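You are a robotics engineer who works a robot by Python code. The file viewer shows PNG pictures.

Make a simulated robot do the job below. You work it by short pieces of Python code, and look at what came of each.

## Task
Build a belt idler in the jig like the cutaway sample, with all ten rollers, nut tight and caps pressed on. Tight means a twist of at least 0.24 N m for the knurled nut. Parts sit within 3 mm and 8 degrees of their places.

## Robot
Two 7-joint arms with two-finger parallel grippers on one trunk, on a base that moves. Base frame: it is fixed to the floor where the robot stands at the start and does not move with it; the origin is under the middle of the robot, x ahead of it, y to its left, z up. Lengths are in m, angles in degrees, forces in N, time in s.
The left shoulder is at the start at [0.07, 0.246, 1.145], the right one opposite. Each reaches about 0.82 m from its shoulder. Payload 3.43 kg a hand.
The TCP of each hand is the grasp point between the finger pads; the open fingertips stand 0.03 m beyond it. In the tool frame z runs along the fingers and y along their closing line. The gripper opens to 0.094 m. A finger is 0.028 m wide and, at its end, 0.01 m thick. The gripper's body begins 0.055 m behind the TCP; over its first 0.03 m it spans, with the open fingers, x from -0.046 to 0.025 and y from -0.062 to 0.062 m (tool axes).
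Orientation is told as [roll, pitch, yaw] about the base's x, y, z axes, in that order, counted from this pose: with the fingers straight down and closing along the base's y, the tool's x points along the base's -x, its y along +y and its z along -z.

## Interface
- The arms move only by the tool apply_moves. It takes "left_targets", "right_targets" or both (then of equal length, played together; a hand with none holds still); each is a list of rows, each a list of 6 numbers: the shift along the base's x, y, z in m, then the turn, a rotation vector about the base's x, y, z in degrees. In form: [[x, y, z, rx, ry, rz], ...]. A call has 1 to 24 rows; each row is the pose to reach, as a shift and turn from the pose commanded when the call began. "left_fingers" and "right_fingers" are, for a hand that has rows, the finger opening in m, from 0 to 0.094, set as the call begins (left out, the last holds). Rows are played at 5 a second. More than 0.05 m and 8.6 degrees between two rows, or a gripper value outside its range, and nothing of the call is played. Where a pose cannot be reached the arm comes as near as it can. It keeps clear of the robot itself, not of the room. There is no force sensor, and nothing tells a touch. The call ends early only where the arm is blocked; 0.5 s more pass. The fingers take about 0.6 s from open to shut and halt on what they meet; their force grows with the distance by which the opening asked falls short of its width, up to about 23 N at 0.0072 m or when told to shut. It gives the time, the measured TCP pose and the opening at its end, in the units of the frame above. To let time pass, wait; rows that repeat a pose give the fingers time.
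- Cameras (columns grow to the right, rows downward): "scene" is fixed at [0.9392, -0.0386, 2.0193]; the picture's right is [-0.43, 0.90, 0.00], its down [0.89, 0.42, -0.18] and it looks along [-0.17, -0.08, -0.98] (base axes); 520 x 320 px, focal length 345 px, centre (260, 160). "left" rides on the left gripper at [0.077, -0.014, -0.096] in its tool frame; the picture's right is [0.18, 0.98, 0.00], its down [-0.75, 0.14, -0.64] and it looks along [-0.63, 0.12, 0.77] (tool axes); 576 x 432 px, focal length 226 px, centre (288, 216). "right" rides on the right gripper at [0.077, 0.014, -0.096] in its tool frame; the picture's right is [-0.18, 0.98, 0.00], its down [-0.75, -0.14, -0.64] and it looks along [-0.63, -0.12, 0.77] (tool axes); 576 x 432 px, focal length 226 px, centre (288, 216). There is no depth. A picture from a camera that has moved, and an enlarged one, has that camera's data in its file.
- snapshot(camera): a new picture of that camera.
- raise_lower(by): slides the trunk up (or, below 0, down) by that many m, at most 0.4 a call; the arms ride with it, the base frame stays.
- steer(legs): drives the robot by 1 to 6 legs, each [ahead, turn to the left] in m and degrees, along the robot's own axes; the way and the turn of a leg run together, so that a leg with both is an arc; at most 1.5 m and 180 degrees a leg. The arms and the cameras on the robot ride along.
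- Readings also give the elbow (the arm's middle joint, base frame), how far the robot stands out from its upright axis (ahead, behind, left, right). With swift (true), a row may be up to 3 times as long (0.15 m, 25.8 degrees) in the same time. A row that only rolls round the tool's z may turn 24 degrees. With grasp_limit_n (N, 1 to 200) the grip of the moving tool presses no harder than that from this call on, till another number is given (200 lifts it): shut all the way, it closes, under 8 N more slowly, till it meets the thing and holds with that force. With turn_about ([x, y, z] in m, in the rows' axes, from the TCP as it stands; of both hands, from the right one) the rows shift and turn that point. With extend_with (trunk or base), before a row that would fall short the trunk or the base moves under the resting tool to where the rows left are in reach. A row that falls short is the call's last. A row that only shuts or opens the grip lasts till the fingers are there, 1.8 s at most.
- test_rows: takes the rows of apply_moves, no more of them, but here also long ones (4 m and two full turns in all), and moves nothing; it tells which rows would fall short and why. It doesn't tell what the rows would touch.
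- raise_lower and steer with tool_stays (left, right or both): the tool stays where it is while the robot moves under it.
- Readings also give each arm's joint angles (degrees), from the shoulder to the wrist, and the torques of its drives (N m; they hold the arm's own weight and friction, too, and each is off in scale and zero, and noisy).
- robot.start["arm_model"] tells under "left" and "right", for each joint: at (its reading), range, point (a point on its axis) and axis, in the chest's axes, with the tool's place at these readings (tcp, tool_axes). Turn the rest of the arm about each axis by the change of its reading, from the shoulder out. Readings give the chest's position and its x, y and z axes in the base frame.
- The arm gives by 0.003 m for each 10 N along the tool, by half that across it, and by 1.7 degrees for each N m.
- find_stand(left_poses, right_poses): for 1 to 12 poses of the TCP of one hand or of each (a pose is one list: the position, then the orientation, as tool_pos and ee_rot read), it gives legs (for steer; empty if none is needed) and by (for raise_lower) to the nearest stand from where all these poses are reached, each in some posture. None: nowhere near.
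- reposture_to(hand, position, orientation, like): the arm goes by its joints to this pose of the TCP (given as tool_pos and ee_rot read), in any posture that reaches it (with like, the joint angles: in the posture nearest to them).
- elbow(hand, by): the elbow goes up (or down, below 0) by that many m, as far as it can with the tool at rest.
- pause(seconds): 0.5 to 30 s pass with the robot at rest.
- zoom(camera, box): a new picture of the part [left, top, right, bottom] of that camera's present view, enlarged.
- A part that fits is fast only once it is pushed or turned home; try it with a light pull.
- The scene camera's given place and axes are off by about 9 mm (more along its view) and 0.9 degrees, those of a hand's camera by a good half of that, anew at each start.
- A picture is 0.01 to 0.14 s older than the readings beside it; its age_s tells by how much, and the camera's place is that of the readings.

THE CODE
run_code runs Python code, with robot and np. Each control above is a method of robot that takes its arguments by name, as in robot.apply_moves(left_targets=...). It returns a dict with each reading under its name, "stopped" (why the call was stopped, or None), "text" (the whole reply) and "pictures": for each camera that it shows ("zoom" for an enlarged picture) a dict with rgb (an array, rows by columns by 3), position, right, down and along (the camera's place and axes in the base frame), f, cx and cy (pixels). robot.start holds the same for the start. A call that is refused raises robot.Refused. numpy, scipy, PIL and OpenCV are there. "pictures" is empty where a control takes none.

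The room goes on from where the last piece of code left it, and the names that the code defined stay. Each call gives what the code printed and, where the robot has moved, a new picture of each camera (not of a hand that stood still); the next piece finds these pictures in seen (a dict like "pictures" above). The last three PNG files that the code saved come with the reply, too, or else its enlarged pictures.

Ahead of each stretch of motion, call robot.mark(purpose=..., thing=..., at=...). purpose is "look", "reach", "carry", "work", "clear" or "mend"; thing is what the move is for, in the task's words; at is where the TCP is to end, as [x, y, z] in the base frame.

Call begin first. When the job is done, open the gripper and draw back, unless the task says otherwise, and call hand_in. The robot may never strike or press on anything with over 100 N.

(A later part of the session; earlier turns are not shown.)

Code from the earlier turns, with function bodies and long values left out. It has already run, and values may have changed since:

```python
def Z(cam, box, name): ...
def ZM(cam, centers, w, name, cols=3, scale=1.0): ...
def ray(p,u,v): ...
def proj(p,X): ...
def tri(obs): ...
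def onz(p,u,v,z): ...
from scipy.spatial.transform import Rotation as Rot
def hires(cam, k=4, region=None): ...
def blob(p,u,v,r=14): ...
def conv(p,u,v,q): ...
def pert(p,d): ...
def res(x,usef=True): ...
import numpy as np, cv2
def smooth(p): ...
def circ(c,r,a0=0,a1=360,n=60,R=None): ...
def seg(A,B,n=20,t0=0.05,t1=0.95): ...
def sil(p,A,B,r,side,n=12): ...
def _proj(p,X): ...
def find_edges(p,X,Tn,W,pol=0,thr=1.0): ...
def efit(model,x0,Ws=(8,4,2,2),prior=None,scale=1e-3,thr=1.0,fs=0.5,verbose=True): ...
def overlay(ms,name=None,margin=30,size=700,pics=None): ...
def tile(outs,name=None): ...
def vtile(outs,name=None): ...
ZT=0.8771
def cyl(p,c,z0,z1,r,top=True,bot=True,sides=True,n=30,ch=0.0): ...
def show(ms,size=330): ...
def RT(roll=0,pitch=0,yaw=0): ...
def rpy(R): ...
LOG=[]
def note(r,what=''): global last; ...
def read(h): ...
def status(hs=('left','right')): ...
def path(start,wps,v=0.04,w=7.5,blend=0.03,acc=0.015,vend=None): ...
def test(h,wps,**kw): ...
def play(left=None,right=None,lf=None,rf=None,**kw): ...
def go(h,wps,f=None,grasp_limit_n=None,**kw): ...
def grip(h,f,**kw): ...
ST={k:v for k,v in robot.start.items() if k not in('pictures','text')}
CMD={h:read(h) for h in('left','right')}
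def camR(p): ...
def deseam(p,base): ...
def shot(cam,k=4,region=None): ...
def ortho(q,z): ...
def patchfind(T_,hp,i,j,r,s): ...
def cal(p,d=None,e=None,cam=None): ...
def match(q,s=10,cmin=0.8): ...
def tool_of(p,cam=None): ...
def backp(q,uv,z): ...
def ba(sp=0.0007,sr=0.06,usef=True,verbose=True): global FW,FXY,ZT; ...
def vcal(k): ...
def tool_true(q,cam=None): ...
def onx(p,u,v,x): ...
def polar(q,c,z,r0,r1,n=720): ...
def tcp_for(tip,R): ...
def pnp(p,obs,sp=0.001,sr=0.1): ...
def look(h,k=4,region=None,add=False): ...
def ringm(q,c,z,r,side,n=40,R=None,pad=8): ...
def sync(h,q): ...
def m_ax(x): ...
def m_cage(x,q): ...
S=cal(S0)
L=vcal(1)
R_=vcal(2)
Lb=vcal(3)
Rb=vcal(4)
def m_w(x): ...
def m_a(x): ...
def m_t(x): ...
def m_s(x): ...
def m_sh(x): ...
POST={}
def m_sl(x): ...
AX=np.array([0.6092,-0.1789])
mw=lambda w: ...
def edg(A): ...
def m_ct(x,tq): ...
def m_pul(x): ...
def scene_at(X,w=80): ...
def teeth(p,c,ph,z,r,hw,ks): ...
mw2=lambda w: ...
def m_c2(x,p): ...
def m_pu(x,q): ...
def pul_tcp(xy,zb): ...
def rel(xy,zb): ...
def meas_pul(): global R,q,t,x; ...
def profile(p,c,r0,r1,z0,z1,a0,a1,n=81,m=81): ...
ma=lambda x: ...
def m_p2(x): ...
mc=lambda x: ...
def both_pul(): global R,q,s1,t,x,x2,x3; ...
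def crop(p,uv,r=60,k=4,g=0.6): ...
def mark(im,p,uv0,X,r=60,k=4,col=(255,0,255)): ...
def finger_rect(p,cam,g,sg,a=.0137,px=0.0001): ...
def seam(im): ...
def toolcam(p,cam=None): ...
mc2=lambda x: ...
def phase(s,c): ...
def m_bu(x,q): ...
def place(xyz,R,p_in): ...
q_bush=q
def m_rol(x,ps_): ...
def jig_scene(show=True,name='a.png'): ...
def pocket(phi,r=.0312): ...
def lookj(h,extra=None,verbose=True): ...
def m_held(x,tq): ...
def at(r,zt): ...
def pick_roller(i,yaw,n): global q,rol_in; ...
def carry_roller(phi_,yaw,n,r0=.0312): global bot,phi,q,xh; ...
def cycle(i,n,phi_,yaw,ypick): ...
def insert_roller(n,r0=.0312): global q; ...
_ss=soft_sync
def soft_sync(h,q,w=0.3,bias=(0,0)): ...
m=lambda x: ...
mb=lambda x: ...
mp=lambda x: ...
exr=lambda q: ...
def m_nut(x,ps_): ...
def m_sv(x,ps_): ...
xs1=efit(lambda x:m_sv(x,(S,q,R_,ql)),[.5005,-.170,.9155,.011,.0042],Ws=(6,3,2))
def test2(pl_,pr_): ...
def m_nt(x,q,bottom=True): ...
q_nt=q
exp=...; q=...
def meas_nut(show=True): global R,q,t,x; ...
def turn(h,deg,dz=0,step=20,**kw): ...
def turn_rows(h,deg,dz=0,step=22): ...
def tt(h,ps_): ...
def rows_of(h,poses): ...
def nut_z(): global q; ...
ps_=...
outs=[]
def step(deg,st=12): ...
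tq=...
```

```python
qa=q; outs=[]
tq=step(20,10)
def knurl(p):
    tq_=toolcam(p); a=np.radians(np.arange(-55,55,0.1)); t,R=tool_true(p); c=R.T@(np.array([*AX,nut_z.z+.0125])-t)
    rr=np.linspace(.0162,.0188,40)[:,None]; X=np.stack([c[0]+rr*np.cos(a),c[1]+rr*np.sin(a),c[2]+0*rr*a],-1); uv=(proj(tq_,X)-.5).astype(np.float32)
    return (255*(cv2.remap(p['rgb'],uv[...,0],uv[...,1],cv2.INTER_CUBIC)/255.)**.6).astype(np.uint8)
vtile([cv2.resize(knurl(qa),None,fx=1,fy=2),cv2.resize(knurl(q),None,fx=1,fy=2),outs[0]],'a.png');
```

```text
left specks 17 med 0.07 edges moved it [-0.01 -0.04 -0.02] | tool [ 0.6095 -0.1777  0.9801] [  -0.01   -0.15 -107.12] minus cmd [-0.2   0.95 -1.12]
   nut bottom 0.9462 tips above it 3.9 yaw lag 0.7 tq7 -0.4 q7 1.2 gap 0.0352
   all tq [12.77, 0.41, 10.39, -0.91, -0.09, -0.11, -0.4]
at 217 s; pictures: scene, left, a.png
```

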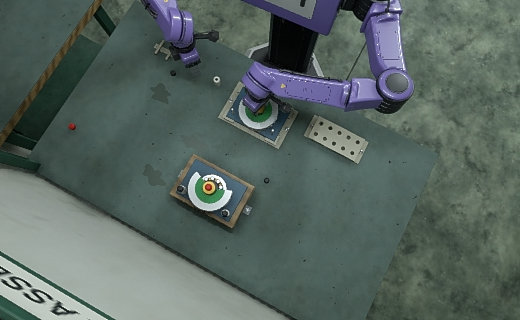

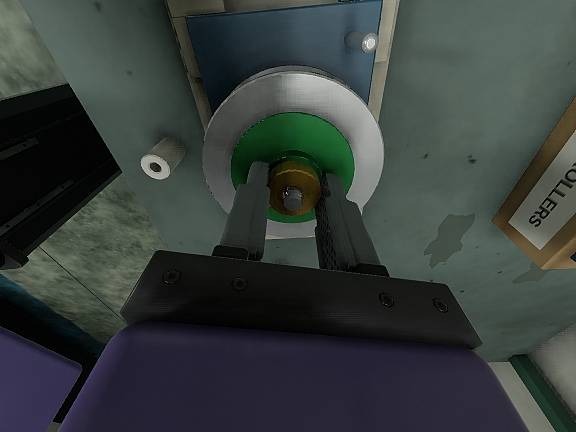

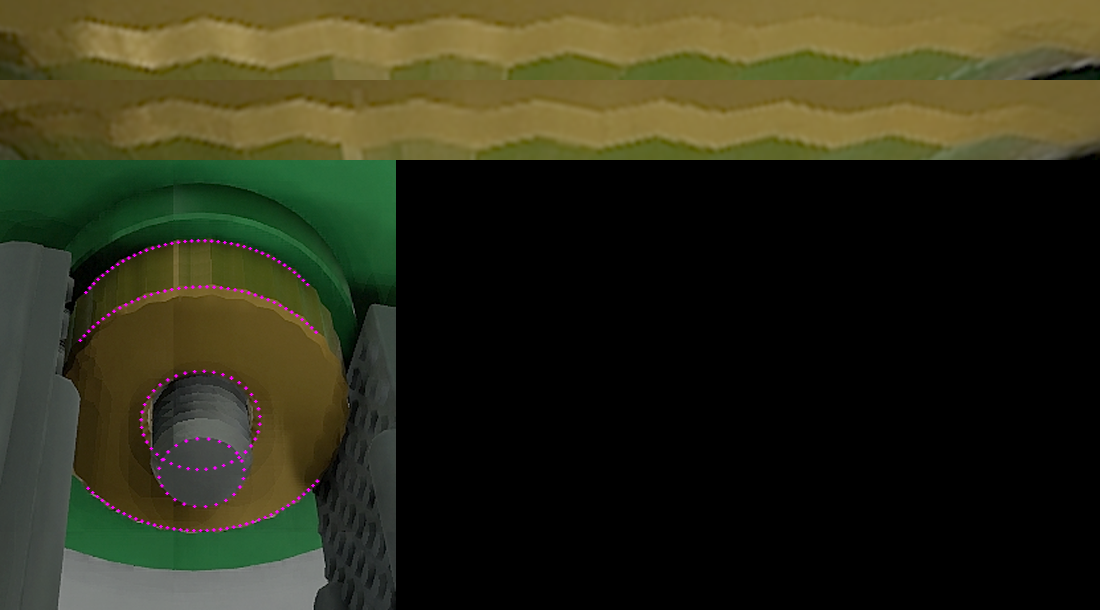

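```python
ks=[knurl(q)]; outs=[]
tq=step(5,5); ks.append(knurl(q))
vtile([cv2.resize(k,None,fx=1,fy=2) for k in ks],'a.png');
```

```text
left specks 13 med 0.06 edges moved it [-0.   -0.05  0.  ] | tool [ 0.6096 -0.1778  0.9802] [  -0.03   -0.19 -111.87] minus cmd [-0.16  0.84 -1.04]
   nut bottom 0.9462 tips above it 4.0 yaw lag 0.9 tq7 -0.31 q7 -3.4 gap 0.0355
   all tq [12.36, 0.16, 9.9, -1.39, -0.17, -0.09, -0.31]
at 218 s; pictures: scene, left, a.png
```

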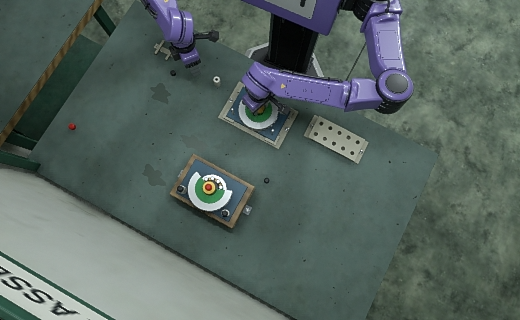

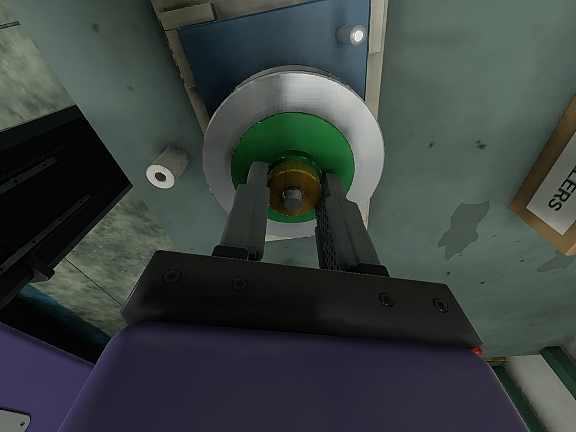

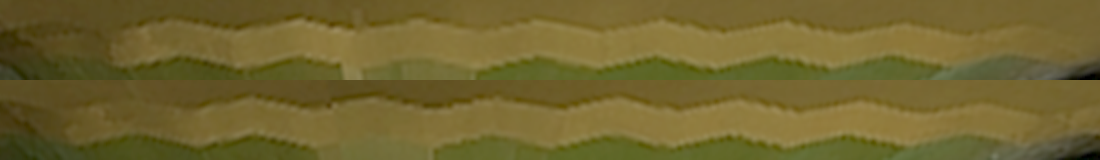

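```python
prev=None; D={'cw':[],'ccw':[],'still':[]}
for k,(w,s,_) in enumerate(LOG):
    j=s['left_joint angles'][6]; tq=s['left_joint torques'][6]
    if prev is not None and k<len(LOG)-3:
        d=j-prev; D['cw' if d<-1 else 'ccw' if d>1 else 'still'].append(tq)
    prev=j
for k,v in D.items(): print(k,len(v),round(np.mean(v),3),round(np.std(v),3))
for w,s,_ in LOG[-24:]: print(s['clock'],s['left_ee_rot'],s['left_finger_gap'],s['left_joint angles'][4:],s['left_joint torques'])
```

```text
cw 23 -0.087 0.045
ccw 20 -0.052 0.047
still 62 -0.056 0.048
172.5 [-0.2, -0.2, 62.0] 0.0351 [-34.3, -79.1, 149.9] [12.18, 1.44, 7.45, -4.23, -0.06, 0.27, -0.12]
174.0 [-0.1, -0.2, 61.9] 0.0351 [-36.5, -78.1, 150.4] [12.46, 1.76, 7.46, -4.38, -0.09, 0.25, -0.05]
174.9 [0.0, -0.2, 61.9] 0.0351 [-37.2, -77.5, 150.3] [11.85, 0.99, 7.9, -4.52, -0.14, 0.24, -0.09]
175.8 [-0.2, -0.1, 62.0] 0.0351 [-37.8, -76.7, 150.1] [9.62, -0.24, 5.47, -2.94, 0.17, 0.33, -0.09]
178.1 [0.0, -0.2, -97.6] 0.0351 [-48.2, -104.7, 9.7] [10.69, 1.31, 7.1, -1.91, -0.46, -0.46, -0.13]
180.5 [0.0, -0.1, 102.4] 0.0351 [-47.7, -137.1, -131.4] [10.64, -0.06, 6.84, 1.24, 0.19, -0.11, -0.08]
181.1 [0.0, -0.2, 102.3] 0.0459 [-48.0, -137.0, -131.7] [12.87, 0.21, 9.33, 1.91, -0.02, 0.19, -0.09]
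185.0 [-0.1, -0.2, 62.5] 0.0459 [-38.1, -76.1, 150.4] [12.78, 1.77, 7.87, -4.05, -0.06, 0.25, 0.01]
185.9 [0.0, -0.1, 62.4] 0.0351 [-38.1, -76.1, 150.3] [12.17, 2.17, 7.63, -4.4, -0.01, 0.22, -0.07]
189.7 [0.0, 0.0, 92.3] 0.0351 [-47.8, -139.1, -140.4] [13.4, -0.08, 9.12, 1.14, -0.01, -0.06, -0.18]
190.3 [-0.1, 0.0, 92.3] 0.045 [-47.9, -139.1, -140.5] [13.43, -0.19, 8.69, 1.51, 0.03, 0.2, -0.07]
194.1 [-0.1, 0.3, 62.2] 0.045 [-38.8, -76.3, 150.6] [12.86, 1.6, 7.72, -3.82, -0.06, 0.34, -0.03]
195.2 [-0.1, 0.3, 62.2] 0.0352 [-38.8, -76.3, 150.6] [12.23, 1.65, 7.42, -3.67, 0.07, 0.24, -0.06]
199.0 [-0.2, -0.2, 92.1] 0.0352 [-48.3, -139.4, -140.5] [14.79, 1.22, 10.85, 0.55, -0.82, -0.73, -0.05]
199.7 [0.1, 0.0, 92.2] 0.0455 [-48.0, -139.4, -140.6] [13.31, 0.83, 8.84, 1.9, -0.1, 0.23, -0.1]
203.6 [0.3, 0.0, 62.3] 0.0455 [-38.3, -76.7, 150.6] [12.38, 1.38, 7.39, -3.91, -0.1, 0.19, 0.0]
204.5 [0.4, 0.0, 62.3] 0.0352 [-38.3, -76.9, 150.6] [12.43, 1.44, 7.3, -3.99, -0.07, 0.26, -0.02]
208.3 [0.1, 0.1, 92.1] 0.0352 [-48.5, -139.3, -140.9] [13.81, 0.97, 9.66, 0.52, -0.28, -0.65, -0.12]
209.2 [-0.1, 0.0, 92.2] 0.0447 [-48.6, -139.2, -140.8] [12.49, -0.92, 8.71, 1.37, -0.08, 0.16, -0.12]
213.0 [0.1, 0.2, 62.4] 0.0447 [-38.7, -76.3, 150.6] [13.05, 1.12, 7.56, -3.33, 0.06, 0.26, -0.03]
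213.7 [0.1, 0.1, 62.4] 0.0352 [-38.7, -76.3, 150.6] [12.55, 1.78, 7.45, -4.25, 0.15, 0.14, -0.17]
216.3 [0.2, -0.1, -87.3] 0.0352 [-49.1, -103.3, 19.5] [12.59, -0.21, 10.23, -1.55, -0.14, -0.01, -0.38]
217.5 [0.0, 0.0, -107.3] 0.0352 [-49.1, -106.7, 1.2] [12.77, 0.41, 10.39, -0.91, -0.09, -0.11, -0.4]
218.3 [0.1, -0.1, -112.1] 0.0355 [-49.1, -107.2, -3.4] [12.36, 0.16, 9.9, -1.39, -0.17, -0.09, -0.31]
at 218 s; pictures: none, as the robot has not moved
```

```python
ks=[knurl(q)]
for k in range(2):
    r=robot.pause(seconds=0.5); note(r,'pause'); print(r['left_joint torques'],r['left_joint angles'][6],r['left_ee_rot'],r['left_finger_gap'])
nut_z(); ks.append(knurl(q))
vtile([cv2.resize(k,None,fx=1,fy=2) for k in ks],'a.png');
```

```text
[12.86, 0.49, 9.51, -1.3, -0.06, 0.04, -0.35] -3.5 [0.0, -0.1, -112.4] 0.0355
[12.91, 0.6, 9.52, -0.88, -0.29, 0.02, -0.19] -3.6 [0.0, -0.1, -112.4] 0.0355
left specks 21 med 0.09 edges moved it [-0.01 -0.04 -0.02] | tool [ 0.6096 -0.1778  0.9802] [  -0.05   -0.21 -112.39] minus cmd [-0.12  0.84 -1.06]
   nut bottom 0.9461 tips above it 4.0 yaw lag 0.6 tq7 -0.19 q7 -3.6 gap 0.0355
at 219 s; pictures: scene, a.png
```

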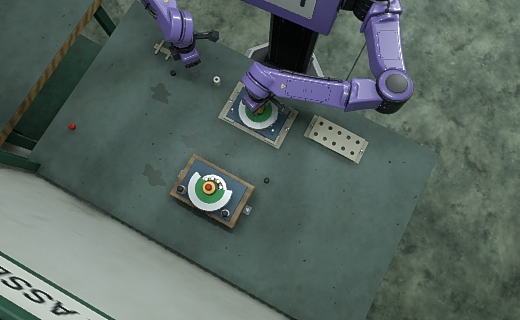

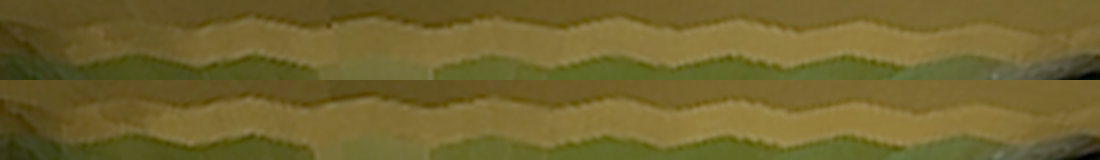

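```python
y0=rpy(tool_true(q)[1])[2]; ks=[knurl(q)]; outs=[]
tq=step(30,20); ks.append(knurl(q)); y1=rpy(tool_true(q)[1])[2]
def kphase(k):
    g=k.astype(float); s=(g[...,0]/(g[...,1]+1))[22:38,190:910].mean(0); a=np.arange(190,910)*.1-55
    return np.degrees(np.angle(((s-s.mean())*np.exp(1j*np.radians(a*30))).sum()))/30
p0,p1=kphase(ks[0]),kphase(ks[1]); print('hand turned',y0-y1,'knurl shift',p1-p0,'nut advance (mod 12)',((y0-y1)+(p1-p0)+3)%12-3)
vtile([cv2.resize(k,None,fx=1,fy=2) for k in ks],'a.png');
```

```text
left specks 17 med 0.10 edges moved it [-0.08 -0.08 -0.  ] | tool [ 0.6103 -0.1777  0.9796] [   0.06   -0.15 -142.2 ] minus cmd [ 0.55  0.9  -1.5 ]
   nut bottom 0.9463 tips above it 3.3 yaw lag 0.6 tq7 -0.36 q7 -30.4 gap 0.0351
   all tq [12.43, 0.63, 9.47, -0.31, 0.06, -0.24, -0.36]
hand turned 29.813668421461415 knurl shift -5.276686162377532 nut advance (mod 12) 0.5369822590838851
at 220 s; pictures: scene, left, a.png
```

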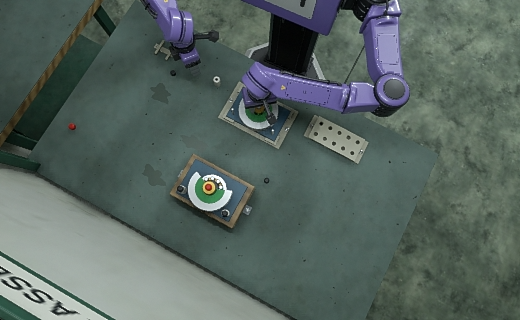

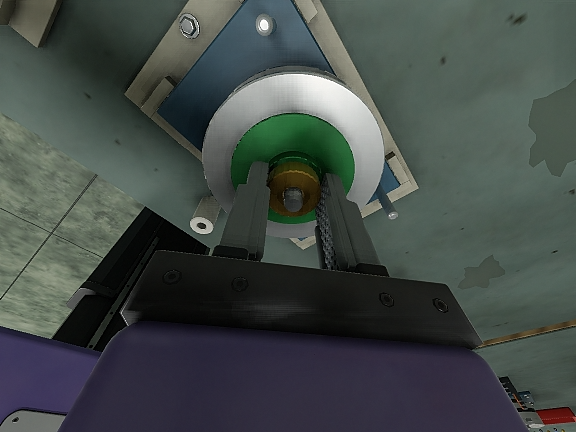

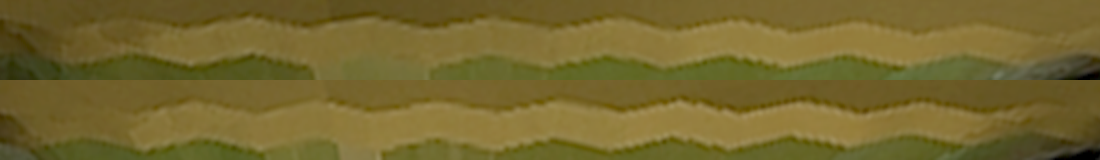

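```python
robot.mark(purpose='clear',thing='knurled nut',at=[*AX,1.02])
grip('left',0.044)
q=lookj('left',extra=exp,verbose=False); sync('left',q); t,R=CMD['left']
Rs=RT(0,0,-122); gs=np.array([xs1[0],xs1[1],ZT+.0385-.012+.03])
wl=[([t[0],t[1],1.025],R),([gs[0],gs[1],1.0],Rs),(gs,Rs)]
def m_sl(x,q):
    Rk=Rot.from_rotvec([x[3],x[4],0]).as_matrix(); c=x[:3]; up=Rk[:,2]; w=Rk.T@(q['position']-c); a=np.degrees(np.arctan2(w[1],w[0]))
    return [(q,circ(c+.0008*up,.011,a-50,a+50,24,Rk)),(q,circ(c+.0374*up,.011,a+135,a+225,24,Rk)),(q,circ(c+.037*up,.00425,a-70,a+70,20,Rk)),(q,circ(c+.0374*up,.011,a-45,a+45,20,Rk))]
if 'every row' in test('left',wl,blend=.016):
    robot.mark(purpose='reach',thing='first sleeve',at=gs.tolist())
    ps_=path(CMD['left'],wl,blend=.016,acc=.01,vend=.006); print(np.array([p for p,_ in ps_]))
    play(left=ps_); status(['left'])
    q=look('left'); t,R=tool_true(q); e=R.T@(np.r_[xs1[:2],ZT]-t); print('sleeve foot in tool',e)
    if abs(e[0])<.003 and abs(e[1])<.003:
        grip('left',0.0); print(ST['left_finger_gap'])
        q=look('left'); t,R=tool_true(q)
        x=efit(lambda x:m_sl(x,q),[*xs1[:2],ZT,0,0],Ws=(8,4,2),prior=lambda x:np.r_[x[3:]/.005,(x[2]-ZT)/.0001]);print(x[:3],np.degrees(x[3:]),R.T@(x[:3]-t))
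        sl_in=R.T@(x[:3]-t); q_sl=q
        overlay(m_sl(x,q),'a.png',60,600)
```

```text
left specks 18 med 0.09 edges moved it [ 0.06 -0.04  0.01] | tool [ 0.6091 -0.1771  0.9795] [   0.07   -0.1  -142.92] minus cmd [-0.6   1.56 -1.61]
left 8 rows: every row is in reach
[[ 0.6091 -0.1771  0.9889]
 [ 0.6091 -0.1771  1.0079]
 [ 0.5929 -0.176   1.0213]
 [ 0.556  -0.1736  1.0128]
 [ 0.5228 -0.1715  1.0052]
 [ 0.5005 -0.1701  0.9916]
 [ 0.5002 -0.17    0.9688]
 [ 0.5002 -0.17    0.9518]
 [ 0.5002 -0.17    0.9404]
 [ 0.5002 -0.17    0.9347]]
left pos [ 0.4979 -0.1713  0.9347] rot [0.2, 0.2, -121.9] gap 0.044 | read-cmd mm [-2.3 -1.3 -0. ] deg [ 0.06 -0.28  0.1 ]
   q [94.1, 38.3, 82.5, 131.8, -59.6, -101.6, 1.2] tq [9.94, 0.75, 7.63, 0.05, -0.08, 0.19, -0.06] elbow [0.4784, 0.1611, 1.16]
   clock 223.5 chest [0.1745, -0.2505, 1.1454] base [0.1749, -0.249, 1.8]
left specks 10 med 0.12 e [ 2.67  1.53  0.15 -0.08  0.01 -0.01] sd [0.18 0.16 0.19 0.04 0.04 0.02]
   tool [ 0.5013 -0.1712  0.9352] [   0.16    0.21 -121.98] minus cmd [ 1.14 -1.15  0.51] [ 0.09 -0.25  0.02]
sleeve foot in tool [ 0.0002 -0.0017  0.057 ]
0.0209
left specks 10 med 0.14 e [ 2.41  1.63 -0.43 -0.09  0.   -0.02] sd [0.18 0.15 0.19 0.04 0.04 0.02]
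   tool [ 0.501  -0.1712  0.9344] [   0.16    0.2  -122.  ] minus cmd [ 0.86 -1.16 -0.26] [ 0.08 -0.24  0.  ]
  fit n/inl/med: 24/23/-0.2 22/12/-0.9 20/15/-0.1 19/18/0.0
[ 0.5016 -0.1711  0.8782] [-0.5804 -0.17  ] [0.0002 0.0003 0.0563]
at 224 s; pictures: scene, left, a.png
```

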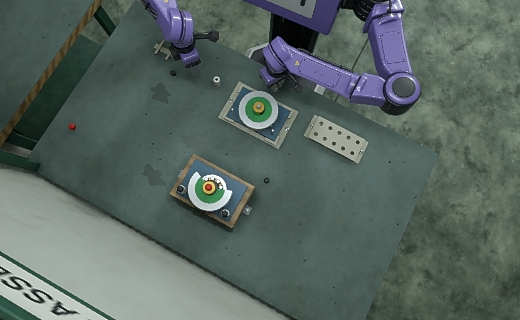

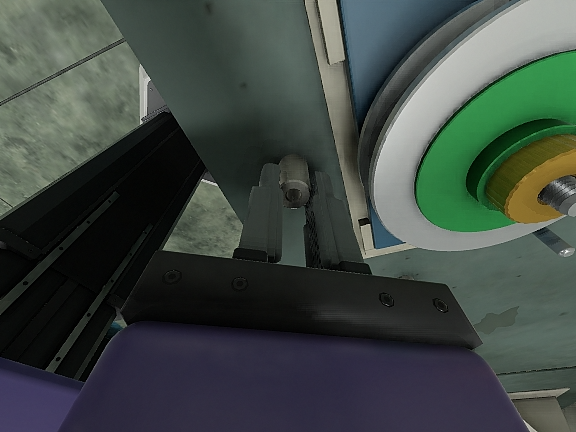

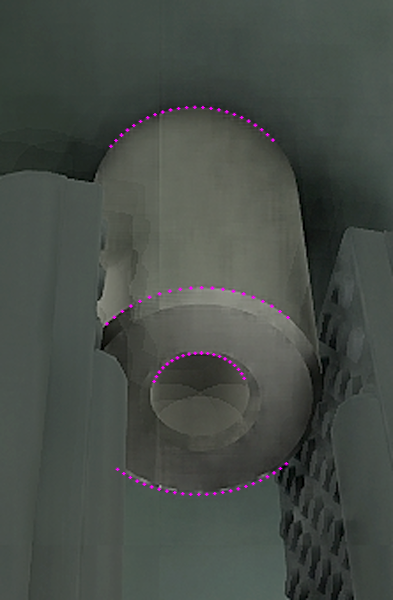

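```python
s1=scene_at([*AX,0.92],86)
for k in 'PM':
    mp=lambda x,s:[(s,sil(s,[*x[:2],.905],[*x[:2],.938],.00395,sd)) for sd in(-1,1)]+[ringm(s,x,.9421,.0036,'far',n=16,pad=20)]
    a=efit(lambda x:mp(x,s1),POST[k][:2],Ws=(4,2),verbose=False); b=efit(lambda x:mp(x,S),POST[k][:2],Ws=(4,2),verbose=False); print(k,'moved mm',(a-b)*1e3)
a=efit(lambda x:[(s1,circ([*x,.9693],.0049,n=30))],AX,Ws=(4,2),verbose=False); b=efit(lambda x:[(S,circ([*x,.9693],.0049,n=30))],AX,Ws=(4,2),verbose=False); print('stud moved',(a-b)*1e3)
# sample: flat tops of the caps, nut top, sleeve top, plate corner
def tri_c(obs,r):
    X,_=tri(obs); m=lambda x:[(p,circ(x[:3],x[3],n=30)) for p,_,_ in obs]
    return efit(m,[*X,r],Ws=(3,2)),m
red,m1=tri_c([(S,833,748),(L,213,1159)],.006); print('sample red top',red)
blk,m2=tri_c([(S,900,853),(Lb,1812,866)],.0055); print('sample black top',blk)
print('plate corner',tri([(S,781,636),(L,88,936),(Lb,1343,690)]),tri([(S,990,748),(Lb,1827,575)]))
print('jig plate corner',tri([(S,976,347),(R_,972,745)]),tri([(S,1163,446),(L,386,349),(R_,1339,700)]))
ma=lambda x:[(p,circ([*blk[:2],x[0]],.011,*((-30,130) if p is S else (110,270)),n=30)) for p in (S,Lb)]
print('sample sleeve edge',efit(ma,[blk[2]-.016],Ws=(6,3,2)))
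tile([overlay(m1(red),None,45,400),overlay(m2(blk),None,45,400)],'a.png');
```

```text
P moved mm [-0.4864 -0.051 ]
M moved mm [0.1459 0.1591]
stud moved [-0.3148 -0.0152]
  fit n/inl/med: 30/30/-0.0 15/10/0.2
sample red top [ 0.9092 -0.1912  1.0374  0.0056]
  fit n/inl/med: 30/28/0.1 16/13/-0.3
sample black top [ 0.9542 -0.1186  1.0081  0.0058]
plate corner (array([ 0.846 , -0.2801,  0.9573]), [np.float64(1.3), np.float64(2.1), np.float64(3.0)]) (array([ 0.8536, -0.0971,  0.9593]), [np.float64(0.0), np.float64(0.0)])
jig plate corner (array([ 0.5454, -0.266 ,  0.8948]), [np.float64(0.6), np.float64(0.6)]) (array([ 0.5535, -0.0844,  0.8928]), [np.float64(0.2), np.float64(1.0), np.float64(0.9)])
  fit n/inl/med: 30/16/-0.3 19/13/0.3
sample sleeve edge [0.9895]
at 224 s; pictures: a.png
```

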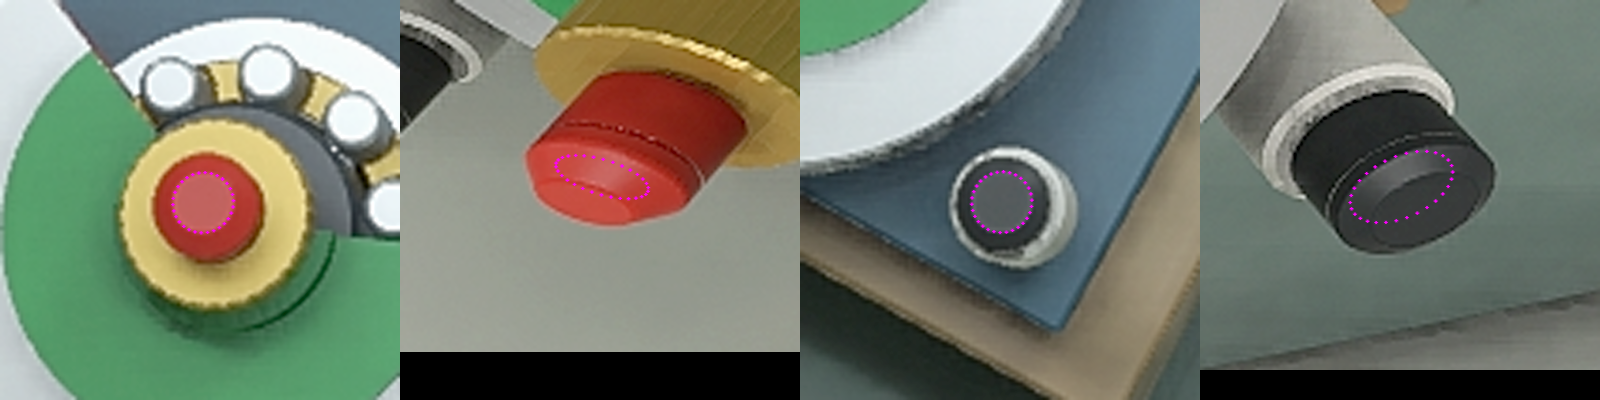

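```python
def along_scene(X,z): u,v=proj(S,X); return onz(S,u,v,z)
m1=lambda x:[(p,circ(x[:3],x[3],n=30)) for p in (S,L)]
red=efit(m1,[*along_scene(red[:3],1.0425),.0056],Ws=(4,3,2)); print('red top',red)
m2=lambda x:[(p,circ(x[:3],x[3],n=30)) for p in (S,Lb)]
blk=efit(m2,[*along_scene(blk[:3],1.0118),.0056],Ws=(4,3,2)); print('black top',blk)
m3=lambda x:[(S,circ([*red[:2],x[0]],.0178,150,300)),ringm(L,red,x[0],.0178,'near',pad=20),ringm(Lb,red,x[0],.0178,'near',pad=20)]
zn=efit(m3,[red[2]-.0195],Ws=(6,3,2))[0]+.0008; print('sample nut top',zn,'red top above nut top',red[2]-zn)
m4=lambda x:[(p,circ([*red[:2],x[0]],.0459,150,210,n=30)) for p in (L,Lb)]
zw=efit(m4,[zn-.0586],Ws=(6,3,2))[0]; print('sample washer edge',zw,'-> offset to jig',zw-.9005,zn-.9591)
m5=lambda x:[ringm(Lb,blk,x[0],.011,'near',pad=20)]
print('sleeve edge',efit(m5,[blk[2]-.0155],Ws=(4,3,2)))
tile([overlay(m1(red)[1:]+m3([zn-.0008])[1:2],None,45,500),overlay(m2(blk)[1:]+m5([blk[2]-.0155]),None,45,500)],'a.png');
```

```text
fit n/inl/med: 30/30/0.0 29/22/-0.1
red top [ 0.9093 -0.1905  1.0417  0.0056]
  fit n/inl/med: 29/20/0.4 26/18/-0.3
black top [ 0.9531 -0.1195  1.0139  0.0066]
  fit n/inl/med: 60/60/-0.3 40/40/-0.1 28/28/0.1
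sample nut top 1.024533332759735 red top above nut top 0.017151760833672647
  fit n/inl/med: 30/30/-0.0 30/30/0.0
sample washer edge 0.9654172676593721 -> offset to jig 0.06491726765937211 0.06543333275973506
  fit n/inl/med: 40/32/0.0
sleeve edge [0.9988]
at 224 s; pictures: a.png
```

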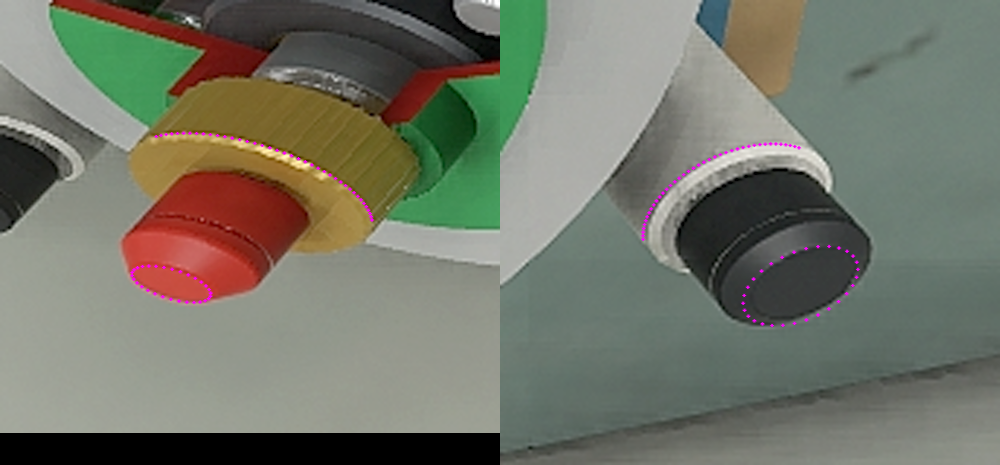

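```python
POST['P'][:2]+=[-.00045,-.00005]; POST['M'][:2]+=[0,.0001]; AX=AX+[-.0003,0]
sync('left',q_sl); t,R=CMD['left']; PP=POST['P'][:2]
wl=[(t+[0,0,.10],Rs),(place([*PP,.982],Rs,sl_in),Rs),(place([*PP,.9475],Rs,sl_in),Rs)]
def hover_sleeve(h,key):
    global q,x,t,R,sl_in
    ex=lambda q:[(q,circ([*AX,.9693],.0049,n=24))]
    q=lookj(h,extra=ex); t,R=tool_true(q); c0=t+R@sl_in
    x=efit(lambda x:m_sl(x,q),[*c0,0,0],Ws=(6,3,2),prior=lambda x:np.r_[x[3:]/.01,(x[2]-c0[2])/.0002]); 
    mp=lambda y:[(q,sil(q,[*y[:2],.897],[*y[:2],.918],.00395,sd,10)) for sd in(-1,1)]+[ringm(q,y,.8956,.00395,'near',n=12,pad=15)]
    y=efit(mp,POST[key][:2],Ws=(4,2),prior=lambda y:(y-POST[key][:2])/.0004)
    print('sleeve',x[:3],np.round(np.degrees(x[3:]),2),'in tool',R.T@(x[:3]-t),'off',(x[:2]-POST[key][:2])*1e3,'post seen off',(y-POST[key][:2])*1e3)
    overlay(m_sl(x,q)+mp(y),'a.png',60,700)
if 'every row' in test('left',wl+[(place([*PP,.896],Rs,sl_in),Rs)],blend=.016):
    robot.mark(purpose='carry',thing='first sleeve',at=place([*PP,.8965],Rs,sl_in).tolist())
    go('left',wl,blend=.016,acc=.011,vend=.005); status(['left'])
    hover_sleeve('left','P')
```

```text
left 11 rows: every row is in reach
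left pos [ 0.6513 -0.1057  1.0057] rot [0.0, -0.3, -122.0] gap 0.0209 | read-cmd mm [-2.2  0.9  1.9] deg [-0.25  0.16 -0.  ]
   q [97.1, 41.5, 90.0, 104.7, -45.9, -114.0, -22.8] tq [12.51, 0.92, 9.77, -0.89, -0.13, 0.21, -0.05] elbow [0.4653, 0.1739, 1.1717]
   clock 227.1 chest [0.1762, -0.2517, 1.1442] base [0.1749, -0.249, 1.8]
  fit n/inl/med: 14/9/0.4
left specks 29 med 0.13 edges moved it [ 0.01  0.   -0.01] | tool [ 0.6533 -0.1051  1.0056] [  -0.03   -0.28 -122.01] minus cmd [-0.14  1.53  1.85]
  fit n/inl/med: 24/24/-0.1 24/18/-0.3 20/20/-0.3 17/17/0.1
  fit n/inl/med: 10/9/-0.3 10/10/0.3 12/11/0.1
sleeve [ 0.6536 -0.1053  0.9492] [-0.86  0.13] in tool [0.0002 0.0003 0.0565] off [-0.2596  1.2455] post seen off [0.3921 0.4149]
at 227 s; pictures: scene, left, a.png
```

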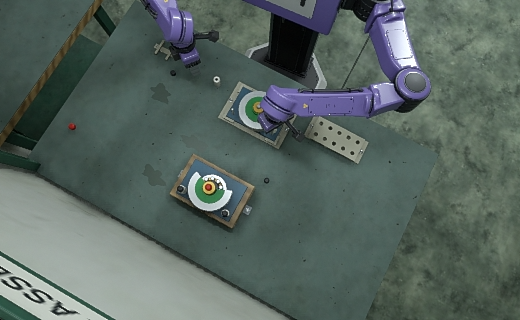

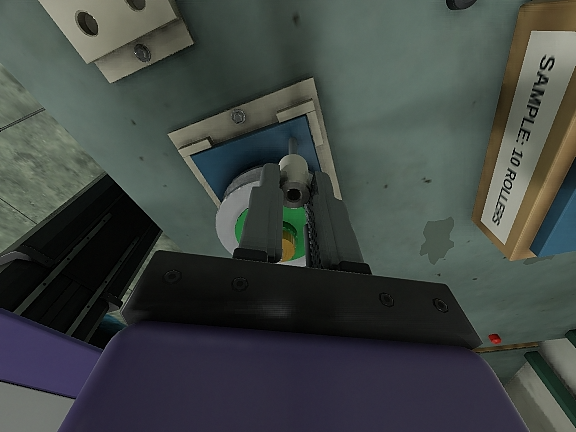

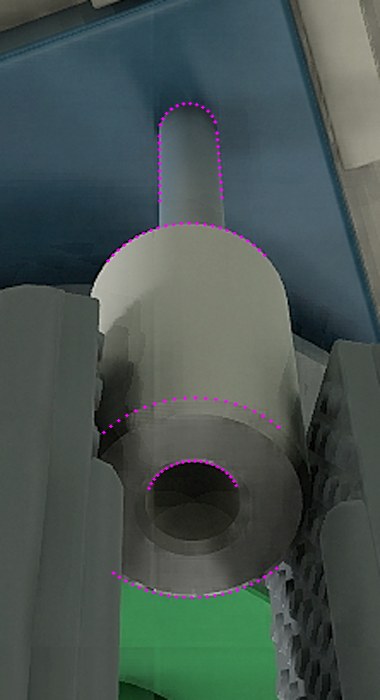

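```python
def lower_sleeve(h,key,Rs):
    global q,t,R,x
    _ss(h,q,0.65,(0,0)); c=POST[key][:2]
    play(**{h:[(place([*c,z],Rs,sl_in),Rs) for z in (.947,.944,.940,.934,.925,.915,.906,.899,.8955)]}); status([h])
    q=lookj(h,extra=lambda q:[(q,circ([*AX,.9693],.0049,n=24))]); t,R=tool_true(q); c0=t+R@sl_in
    x=efit(lambda x:m_sl(x,q),[*c0,0,0],Ws=(6,3,2),prior=lambda x:np.r_[x[3:]/.01,(x[2]-c0[2])/.0005])
    print('sleeve',x[:3],np.round(np.degrees(x[3:]),2),'in tool',R.T@(x[:3]-t),'off',(x[:2]-c)*1e3)
    if x[2]<.898:
        robot.mark(purpose='clear',thing='sleeve',at=(t+[0,0,.04]).tolist())
        grip(h,0.032)
        q=lookj(h,extra=lambda q:[(q,circ([*AX,.9693],.0049,n=24))])
        x=efit(lambda x:m_sl(x,q),[*c,.895,0,0],Ws=(6,3,2),prior=lambda x:np.r_[x[3:]/.005,(x[:2]-c)/.0003]); print('released',x[:3])
    overlay(m_sl(x,q),'a.png',90,600)
lower_sleeve('left','P',Rs)
```

```text
left pos [ 0.6508 -0.1084  0.9518] rot [-0.2, 0.4, -121.9] gap 0.0209 | read-cmd mm [-2.7 -1.8  0. ] deg [ 0.45 -0.04  0.1 ]
   q [91.3, 41.2, 88.8, 105.4, -54.2, -109.1, -24.4] tq [12.53, -0.05, 9.34, -0.05, 0.56, 0.44, -0.07] elbow [0.4675, 0.1743, 1.1468]
   clock 229.2 chest [0.1753, -0.2507, 1.14] base [0.1749, -0.249, 1.8]
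  fit n/inl/med: 8/6/0.1
left specks 13 med 0.12 edges moved it [ 0.01 -0.    0.01] | tool [ 0.6535 -0.1072  0.952 ] [  -0.2     0.29 -121.99] minus cmd [ 0.06 -0.58  0.19]
  fit n/inl/med: 24/24/-0.0 23/18/-0.1 20/12/-0.0 18/18/-0.0
sleeve [ 0.6539 -0.1071  0.8952] [-0.28 -0.04] in tool [0.     0.0004 0.0568] off [ 0.05   -0.4677]
  fit n/inl/med: 3/0/-1.0
left specks 13 med 0.10 edges moved it [-0.01  0.   -0.  ] | tool [ 0.6521 -0.1079  0.9502] [  -0.16    0.32 -121.96] minus cmd [-1.34 -1.25 -1.6 ]
  fit n/inl/med: 24/24/-0.1 24/24/-0.1 20/12/0.3 17/16/0.0
released [ 0.6536 -0.107   0.8946]
at 230 s; pictures: scene, left, a.png
```

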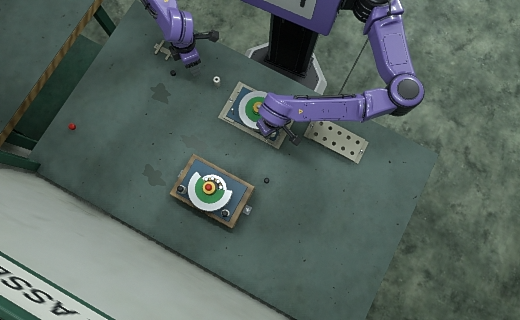

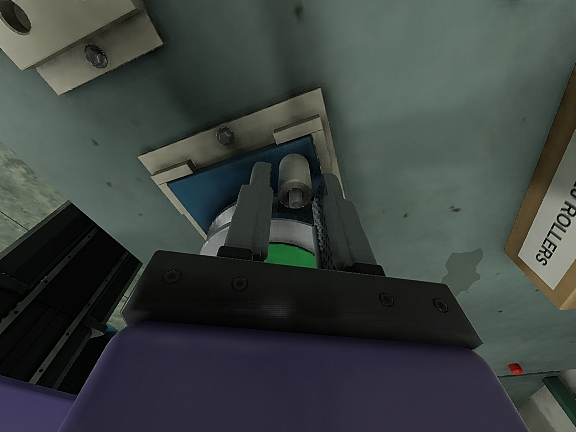

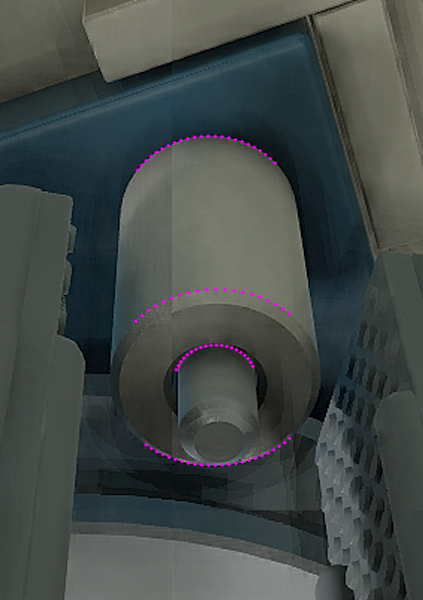

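```python
ZP=0.8946
def m_cap(x,ps_): return sum([[(p,circ(x[:3],x[3],n=24)),ringm(p,x,ZT+.0005,x[4],'near',pad=20,n=20)]+([(p,sil(p,[*x[:2],ZT+.002],[*x[:2],ZT+.010],x[4],sd,6)) for sd in(-1,1)] if p is not S else []) for p in ps_],[])
xk2=efit(lambda x:m_cap(x,(S,Lb,q_nt,q_bush)),[.8012,-.0548,ZT+.0135,.0057,.0087],Ws=(4,3,2),thr=.5);print('capL',xk2,xk2[2]-ZT)
o1=overlay(m_cap(xk2,(S,Lb,q_nt,q_bush)),None,15,330)
xk1=efit(lambda x:m_cap(x,(S,Lb,Rb)),[.607,-.510,*xk2[2:]],Ws=(4,3,2),thr=.5);print('capR',xk1,xk1[2]-ZT)
sync('left',q); t,R=CMD['left']; Rk_=RT(0,0,-55); gk=np.array([xk2[0],xk2[1],ZT+.003+.03])
wl=[(t+[0,0,.05],R),([gk[0]-.005,gk[1],.985],Rk_),(gk+[0,0,.02],Rk_)]
if 'every row' in test('left',wl+[(gk,Rk_)],blend=.016):
    robot.mark(purpose='reach',thing='first black cap',at=gk.tolist())
    go('left',wl,blend=.016,acc=.011,vend=.006); status(['left'])
    q=look('left')
    x=efit(lambda x:m_cap([*x,*xk2[2:]],(q,)),xk2[:2],Ws=(6,3,2),thr=.5);print('cap',x)
    tile([o1,overlay(m_cap([*x,*xk2[2:]],(q,)),None,40,450)],'a.png')
```

```text
fit n/inl/med: 24/24/-0.5 20/20/-0.0 24/17/-0.9 20/20/-0.1 6/6/0.3 6/6/-0.0 24/20/0.2 20/20/0.3 6/6/0.5 6/6/0.1 13/12/0.2 20/20/0.1 2/2/-0.4 6/5/-1.0
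capL [ 0.8006 -0.0552  0.8912  0.0061  0.009 ] 0.012955386913583555
  fit n/inl/med: 24/17/0.1 20/20/-0.2 24/17/0.1 20/20/0.1 6/6/0.0 6/6/0.2 23/21/-0.0 20/20/-0.3 6/6/0.2 6/6/0.1
capR [ 0.6069 -0.5098  0.891   0.0058  0.0089] 0.012759272798265608
left 14 rows: every row is in reach
left pos [ 0.7984 -0.0553  0.9333] rot [-0.2, -0.3, -54.9] gap 0.0317 | read-cmd mm [-2.2 -0.1  2.1] deg [-0.36 -0.01  0.1 ]
   q [94.6, 26.2, 79.0, 62.7, -50.7, -100.9, 10.2] tq [17.0, 0.27, 8.16, -1.24, -0.09, 0.19, -0.09] elbow [0.5051, 0.1094, 1.1554]
   clock 233.5 chest [0.1756, -0.2509, 1.1378] base [0.1749, -0.249, 1.8]
left specks 18 med 0.19 e [ 1.73  0.72  0.71 -0.06  0.1   0.  ] sd [0.15 0.12 0.13 0.02 0.03 0.02]
   tool [ 0.801  -0.0549  0.9319] [ -0.26  -0.36 -54.96] minus cmd [0.44 0.25 0.72] [-0.44  0.01  0.03]
  fit n/inl/med: 24/16/0.1 20/20/-0.0 6/5/-0.1 6/3/0.3
cap [ 0.8006 -0.0551]
at 234 s; pictures: scene, left, a.png
```

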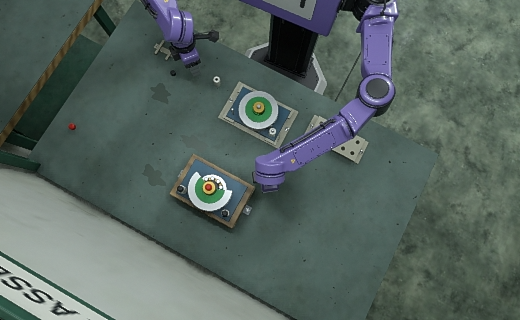

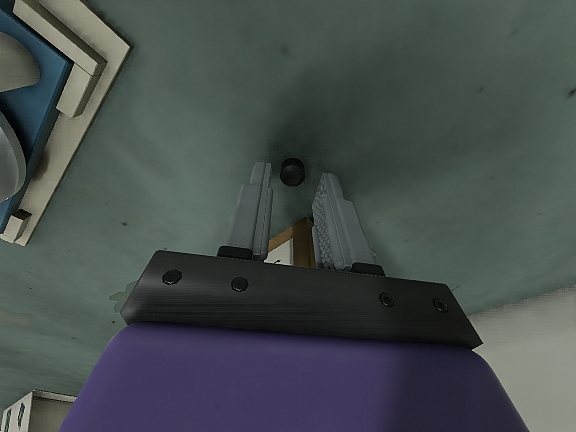

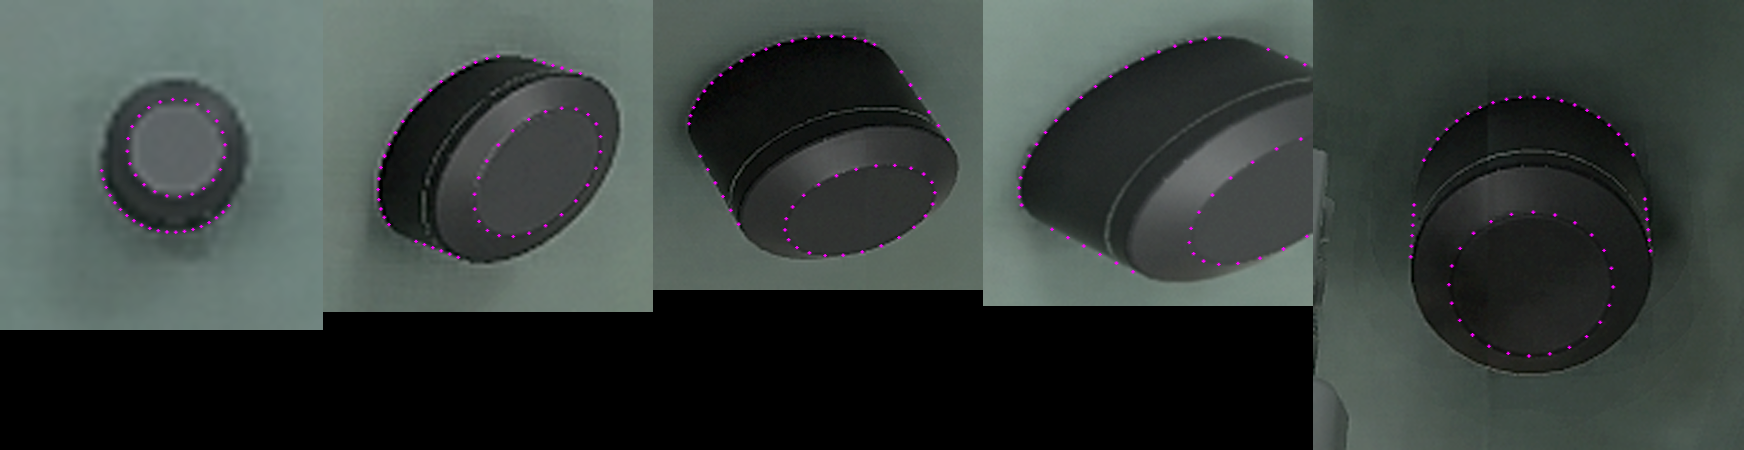

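```python
def m_cp(x,q,r=.0089,h=.013,hc=.0107,rt=.0058):
    Rk=Rot.from_rotvec([x[3],x[4],0]).as_matrix(); c=x[:3]; up=Rk[:,2]; w=Rk.T@(q['position']-c); a=np.degrees(np.arctan2(w[1],w[0]))
    return [(q,circ(c+.0004*up,r,a-45,a+45,24,Rk)),(q,circ(c+hc*up,r,a+145,a+215,20,Rk)),(q,circ(c+hc*up,r,a-40,a+40,20,Rk)),(q,circ(c+h*up,rt,a-50,a+50,16,Rk))]
def grasp_cap(h,xy,Rk_):
    global q,cp_in,t,R,x
    _ss(h,q,0.7,(0,0)); gk=np.array([xy[0],xy[1],ZT+.003+.03])
    go(h,[(gk,Rk_)],v=.01,acc=.006,vend=.004); grip(h,0.0); status([h])
    q=look(h); t,R=tool_true(q)
    x=efit(lambda x:m_cp(x,q),[*xy[:2],ZT,0,0],Ws=(8,4,2),thr=.3,prior=lambda x:np.r_[x[3:]/.005,(x[2]-ZT)/.0001]);print(x[:3],np.degrees(x[3:]),R.T@(x[:3]-t))
    cp_in=R.T@(x[:3]-t); return overlay(m_cp(x,q),None,60,500)
def carry_cap(h,key,Rk_,name):
    global q,t,R,x
    sync(h,q); t,R=CMD[h]; c=POST[key][:2]
    wl=[(t+[0,0,.085],R),(place([*c,.970],Rk_,cp_in),Rk_),(place([*c,.9475],Rk_,cp_in),Rk_)]
    assert 'every row' in test(h,wl+[(place([*c,.925],Rk_,cp_in),Rk_)],blend=.014)
    robot.mark(purpose='carry',thing=name,at=place([*c,.938],Rk_,cp_in).tolist())
    go(h,wl,blend=.014,acc=.011,vend=.005); status([h])
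    q=lookj(h,extra=lambda q:[(q,circ([*AX,.9693],.0049,n=24))]); t,R=tool_true(q); c0=t+R@cp_in
    x=efit(lambda x:m_cp(x,q),[*c0,0,0],Ws=(6,3,2),thr=.3,prior=lambda x:np.r_[x[3:]/.01,(x[2]-c0[2])/.0002])
    ms=lambda y:[ringm(q,y,ZP+.0374,.011,'near',pad=30,n=20),ringm(q,y,ZP+.0008,.011,'near',pad=30,n=20)]
    y=efit(ms,c,Ws=(4,2))
    print('cap',x[:3],np.round(np.degrees(x[3:]),2),'in tool',R.T@(x[:3]-t),'off',(x[:2]-c)*1e3,'sleeve seen off',(y-c)*1e3)
    return overlay(m_cp(x,q)+ms(y),None,50,700)
o1=grasp_cap('left',x,Rk_)
assert .015<ST['left_finger_gap']<.019
o2=carry_cap('left','P',Rk_,'first black cap')
tile([o1,o2],'a.png');
```

```text
left pos [ 0.7997 -0.0566  0.9098] rot [0.3, 0.0, -54.8] gap 0.0172 | read-cmd mm [-0.9 -1.5 -1.4] deg [ 0.17 -0.25  0.2 ]
   q [93.1, 25.8, 77.7, 62.6, -52.8, -97.9, 9.2] tq [16.98, -0.36, 8.41, -1.47, -0.06, 0.12, -0.05] elbow [0.5066, 0.1079, 1.1446]
   clock 235.3 chest [0.1756, -0.2509, 1.1377] base [0.1749, -0.249, 1.8]
left specks 12 med 0.17 e [ 1.6   1.27 -0.64 -0.05 -0.05 -0.03] sd [0.13 0.16 0.15 0.04 0.03 0.03]
   tool [ 0.801  -0.0547  0.9096] [  0.28  -0.01 -54.94] minus cmd [ 0.46  0.45 -1.56] [ 0.15 -0.23  0.06]
  fit n/inl/med: 24/24/0.2 20/14/0.9 20/20/-0.0 16/4/1.2
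[ 0.8015 -0.0548  0.8782] [-0.0267 -0.0282] [-0.0003  0.0002  0.0314]
left 9 rows: every row is in reach
left pos [ 0.65   -0.1065  0.981 ] rot [0.1, 0.1, -54.9] gap 0.0172 | read-cmd mm [-3.5 -0.1  2.1] deg [ 0.14 -0.02  0.1 ]
   q [106.5, 40.5, 76.1, 105.4, -47.5, -101.1, 37.4] tq [13.01, 0.07, 9.55, -1.73, -0.04, 0.21, -0.11] elbow [0.4617, 0.1701, 1.2034]
   clock 238.2 chest [0.1748, -0.2509, 1.1396] base [0.1749, -0.249, 1.8]
  fit n/inl/med: 22/9/0.2
left specks 30 med 0.16 edges moved it [-0.05 -0.03  0.01] | tool [ 0.6523 -0.106   0.9806] [  0.07   0.01 -54.94] minus cmd [-1.2   0.44  1.71]
  fit n/inl/med: 24/24/0.3 20/0/1.2 20/15/-0.1 16/9/0.7
  fit n/inl/med: 19/17/0.4 20/20/-0.4
cap [ 0.6526 -0.1061  0.9494] [0.28 0.22] in tool [-0.0003  0.0001  0.0313] off [-1.2285  0.5132] sleeve seen off [ 0.3318 -0.265 ]
at 238 s; pictures: scene, left, a.png
```

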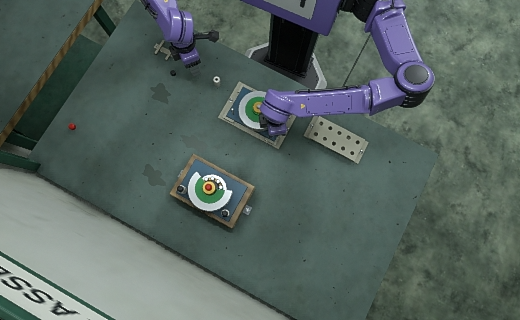

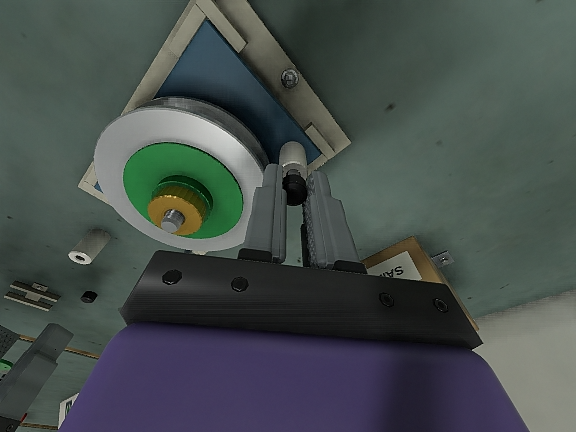

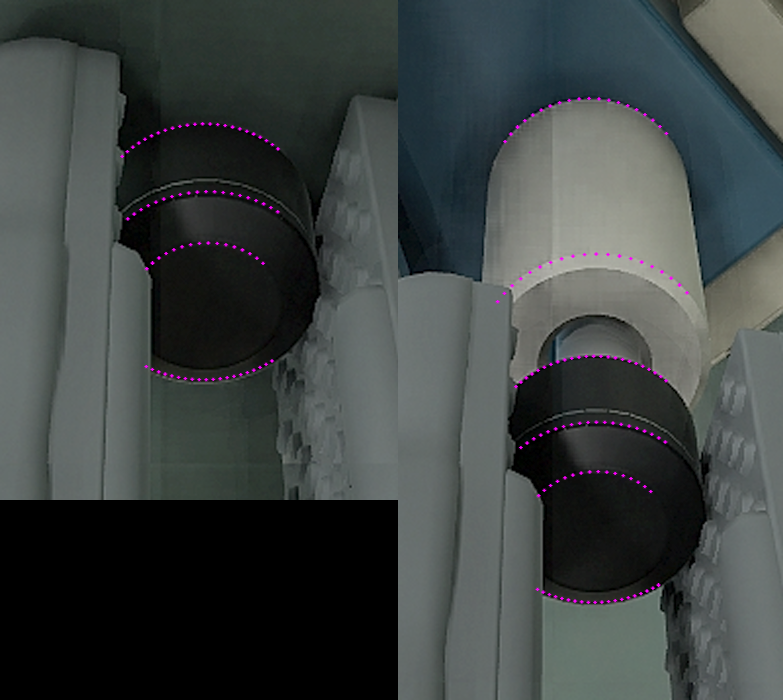

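```python
def cap_state(h,c,m=m_cp,show=True):
    global q,t,R,x
    q=lookj(h,extra=lambda q:[(q,circ([*AX,.9693],.0049,n=24))] if c is not AX else exp(q),verbose=False); t,R=tool_true(q); c0=t+R@cp_in
    x=efit(lambda x:m(x,q),[*c0,0,0],Ws=(8,4,2),thr=.3,prior=lambda x:np.r_[x[3:]/.02,(x[:2]-c0[:2])/.0003,(x[2]-c0[2])/.002])
    print('cap bottom',x[:3],np.round(np.degrees(x[3:]),2),'in tool',R.T@(x[:3]-t),'off',np.round((x[:2]-c)*1e3,2),'tq',ST[h+'_joint torques'])
    return overlay(m(x,q),'a.png' if show else None,60,500)
_ss('left',q,0.75,(0,0)); c=POST['P'][:2]+[.0001,-.0001]
play(left=[(place([*c,z],Rk_,cp_in),Rk_) for z in (.9475,.9455,.943,.9405,.938)])
cap_state('left',c);
```

```text
left specks 24 med 0.13 edges moved it [-0.08 -0.04  0.03] | tool [ 0.6541 -0.1063  0.9694] [  0.06   0.   -54.9 ] minus cmd [0.51 0.22 0.01]
  fit n/inl/med: 24/22/0.4 20/19/0.2 20/18/-0.1 16/5/1.4
cap bottom [ 0.6541 -0.1061  0.9389] [-0.04 -0.18] in tool [0.0001 0.0001 0.0305] off [0.22 0.55] tq [13.28, -0.12, 9.52, -1.73, -0.24, 0.25, -0.13]
at 240 s; pictures: scene, left, a.png
```

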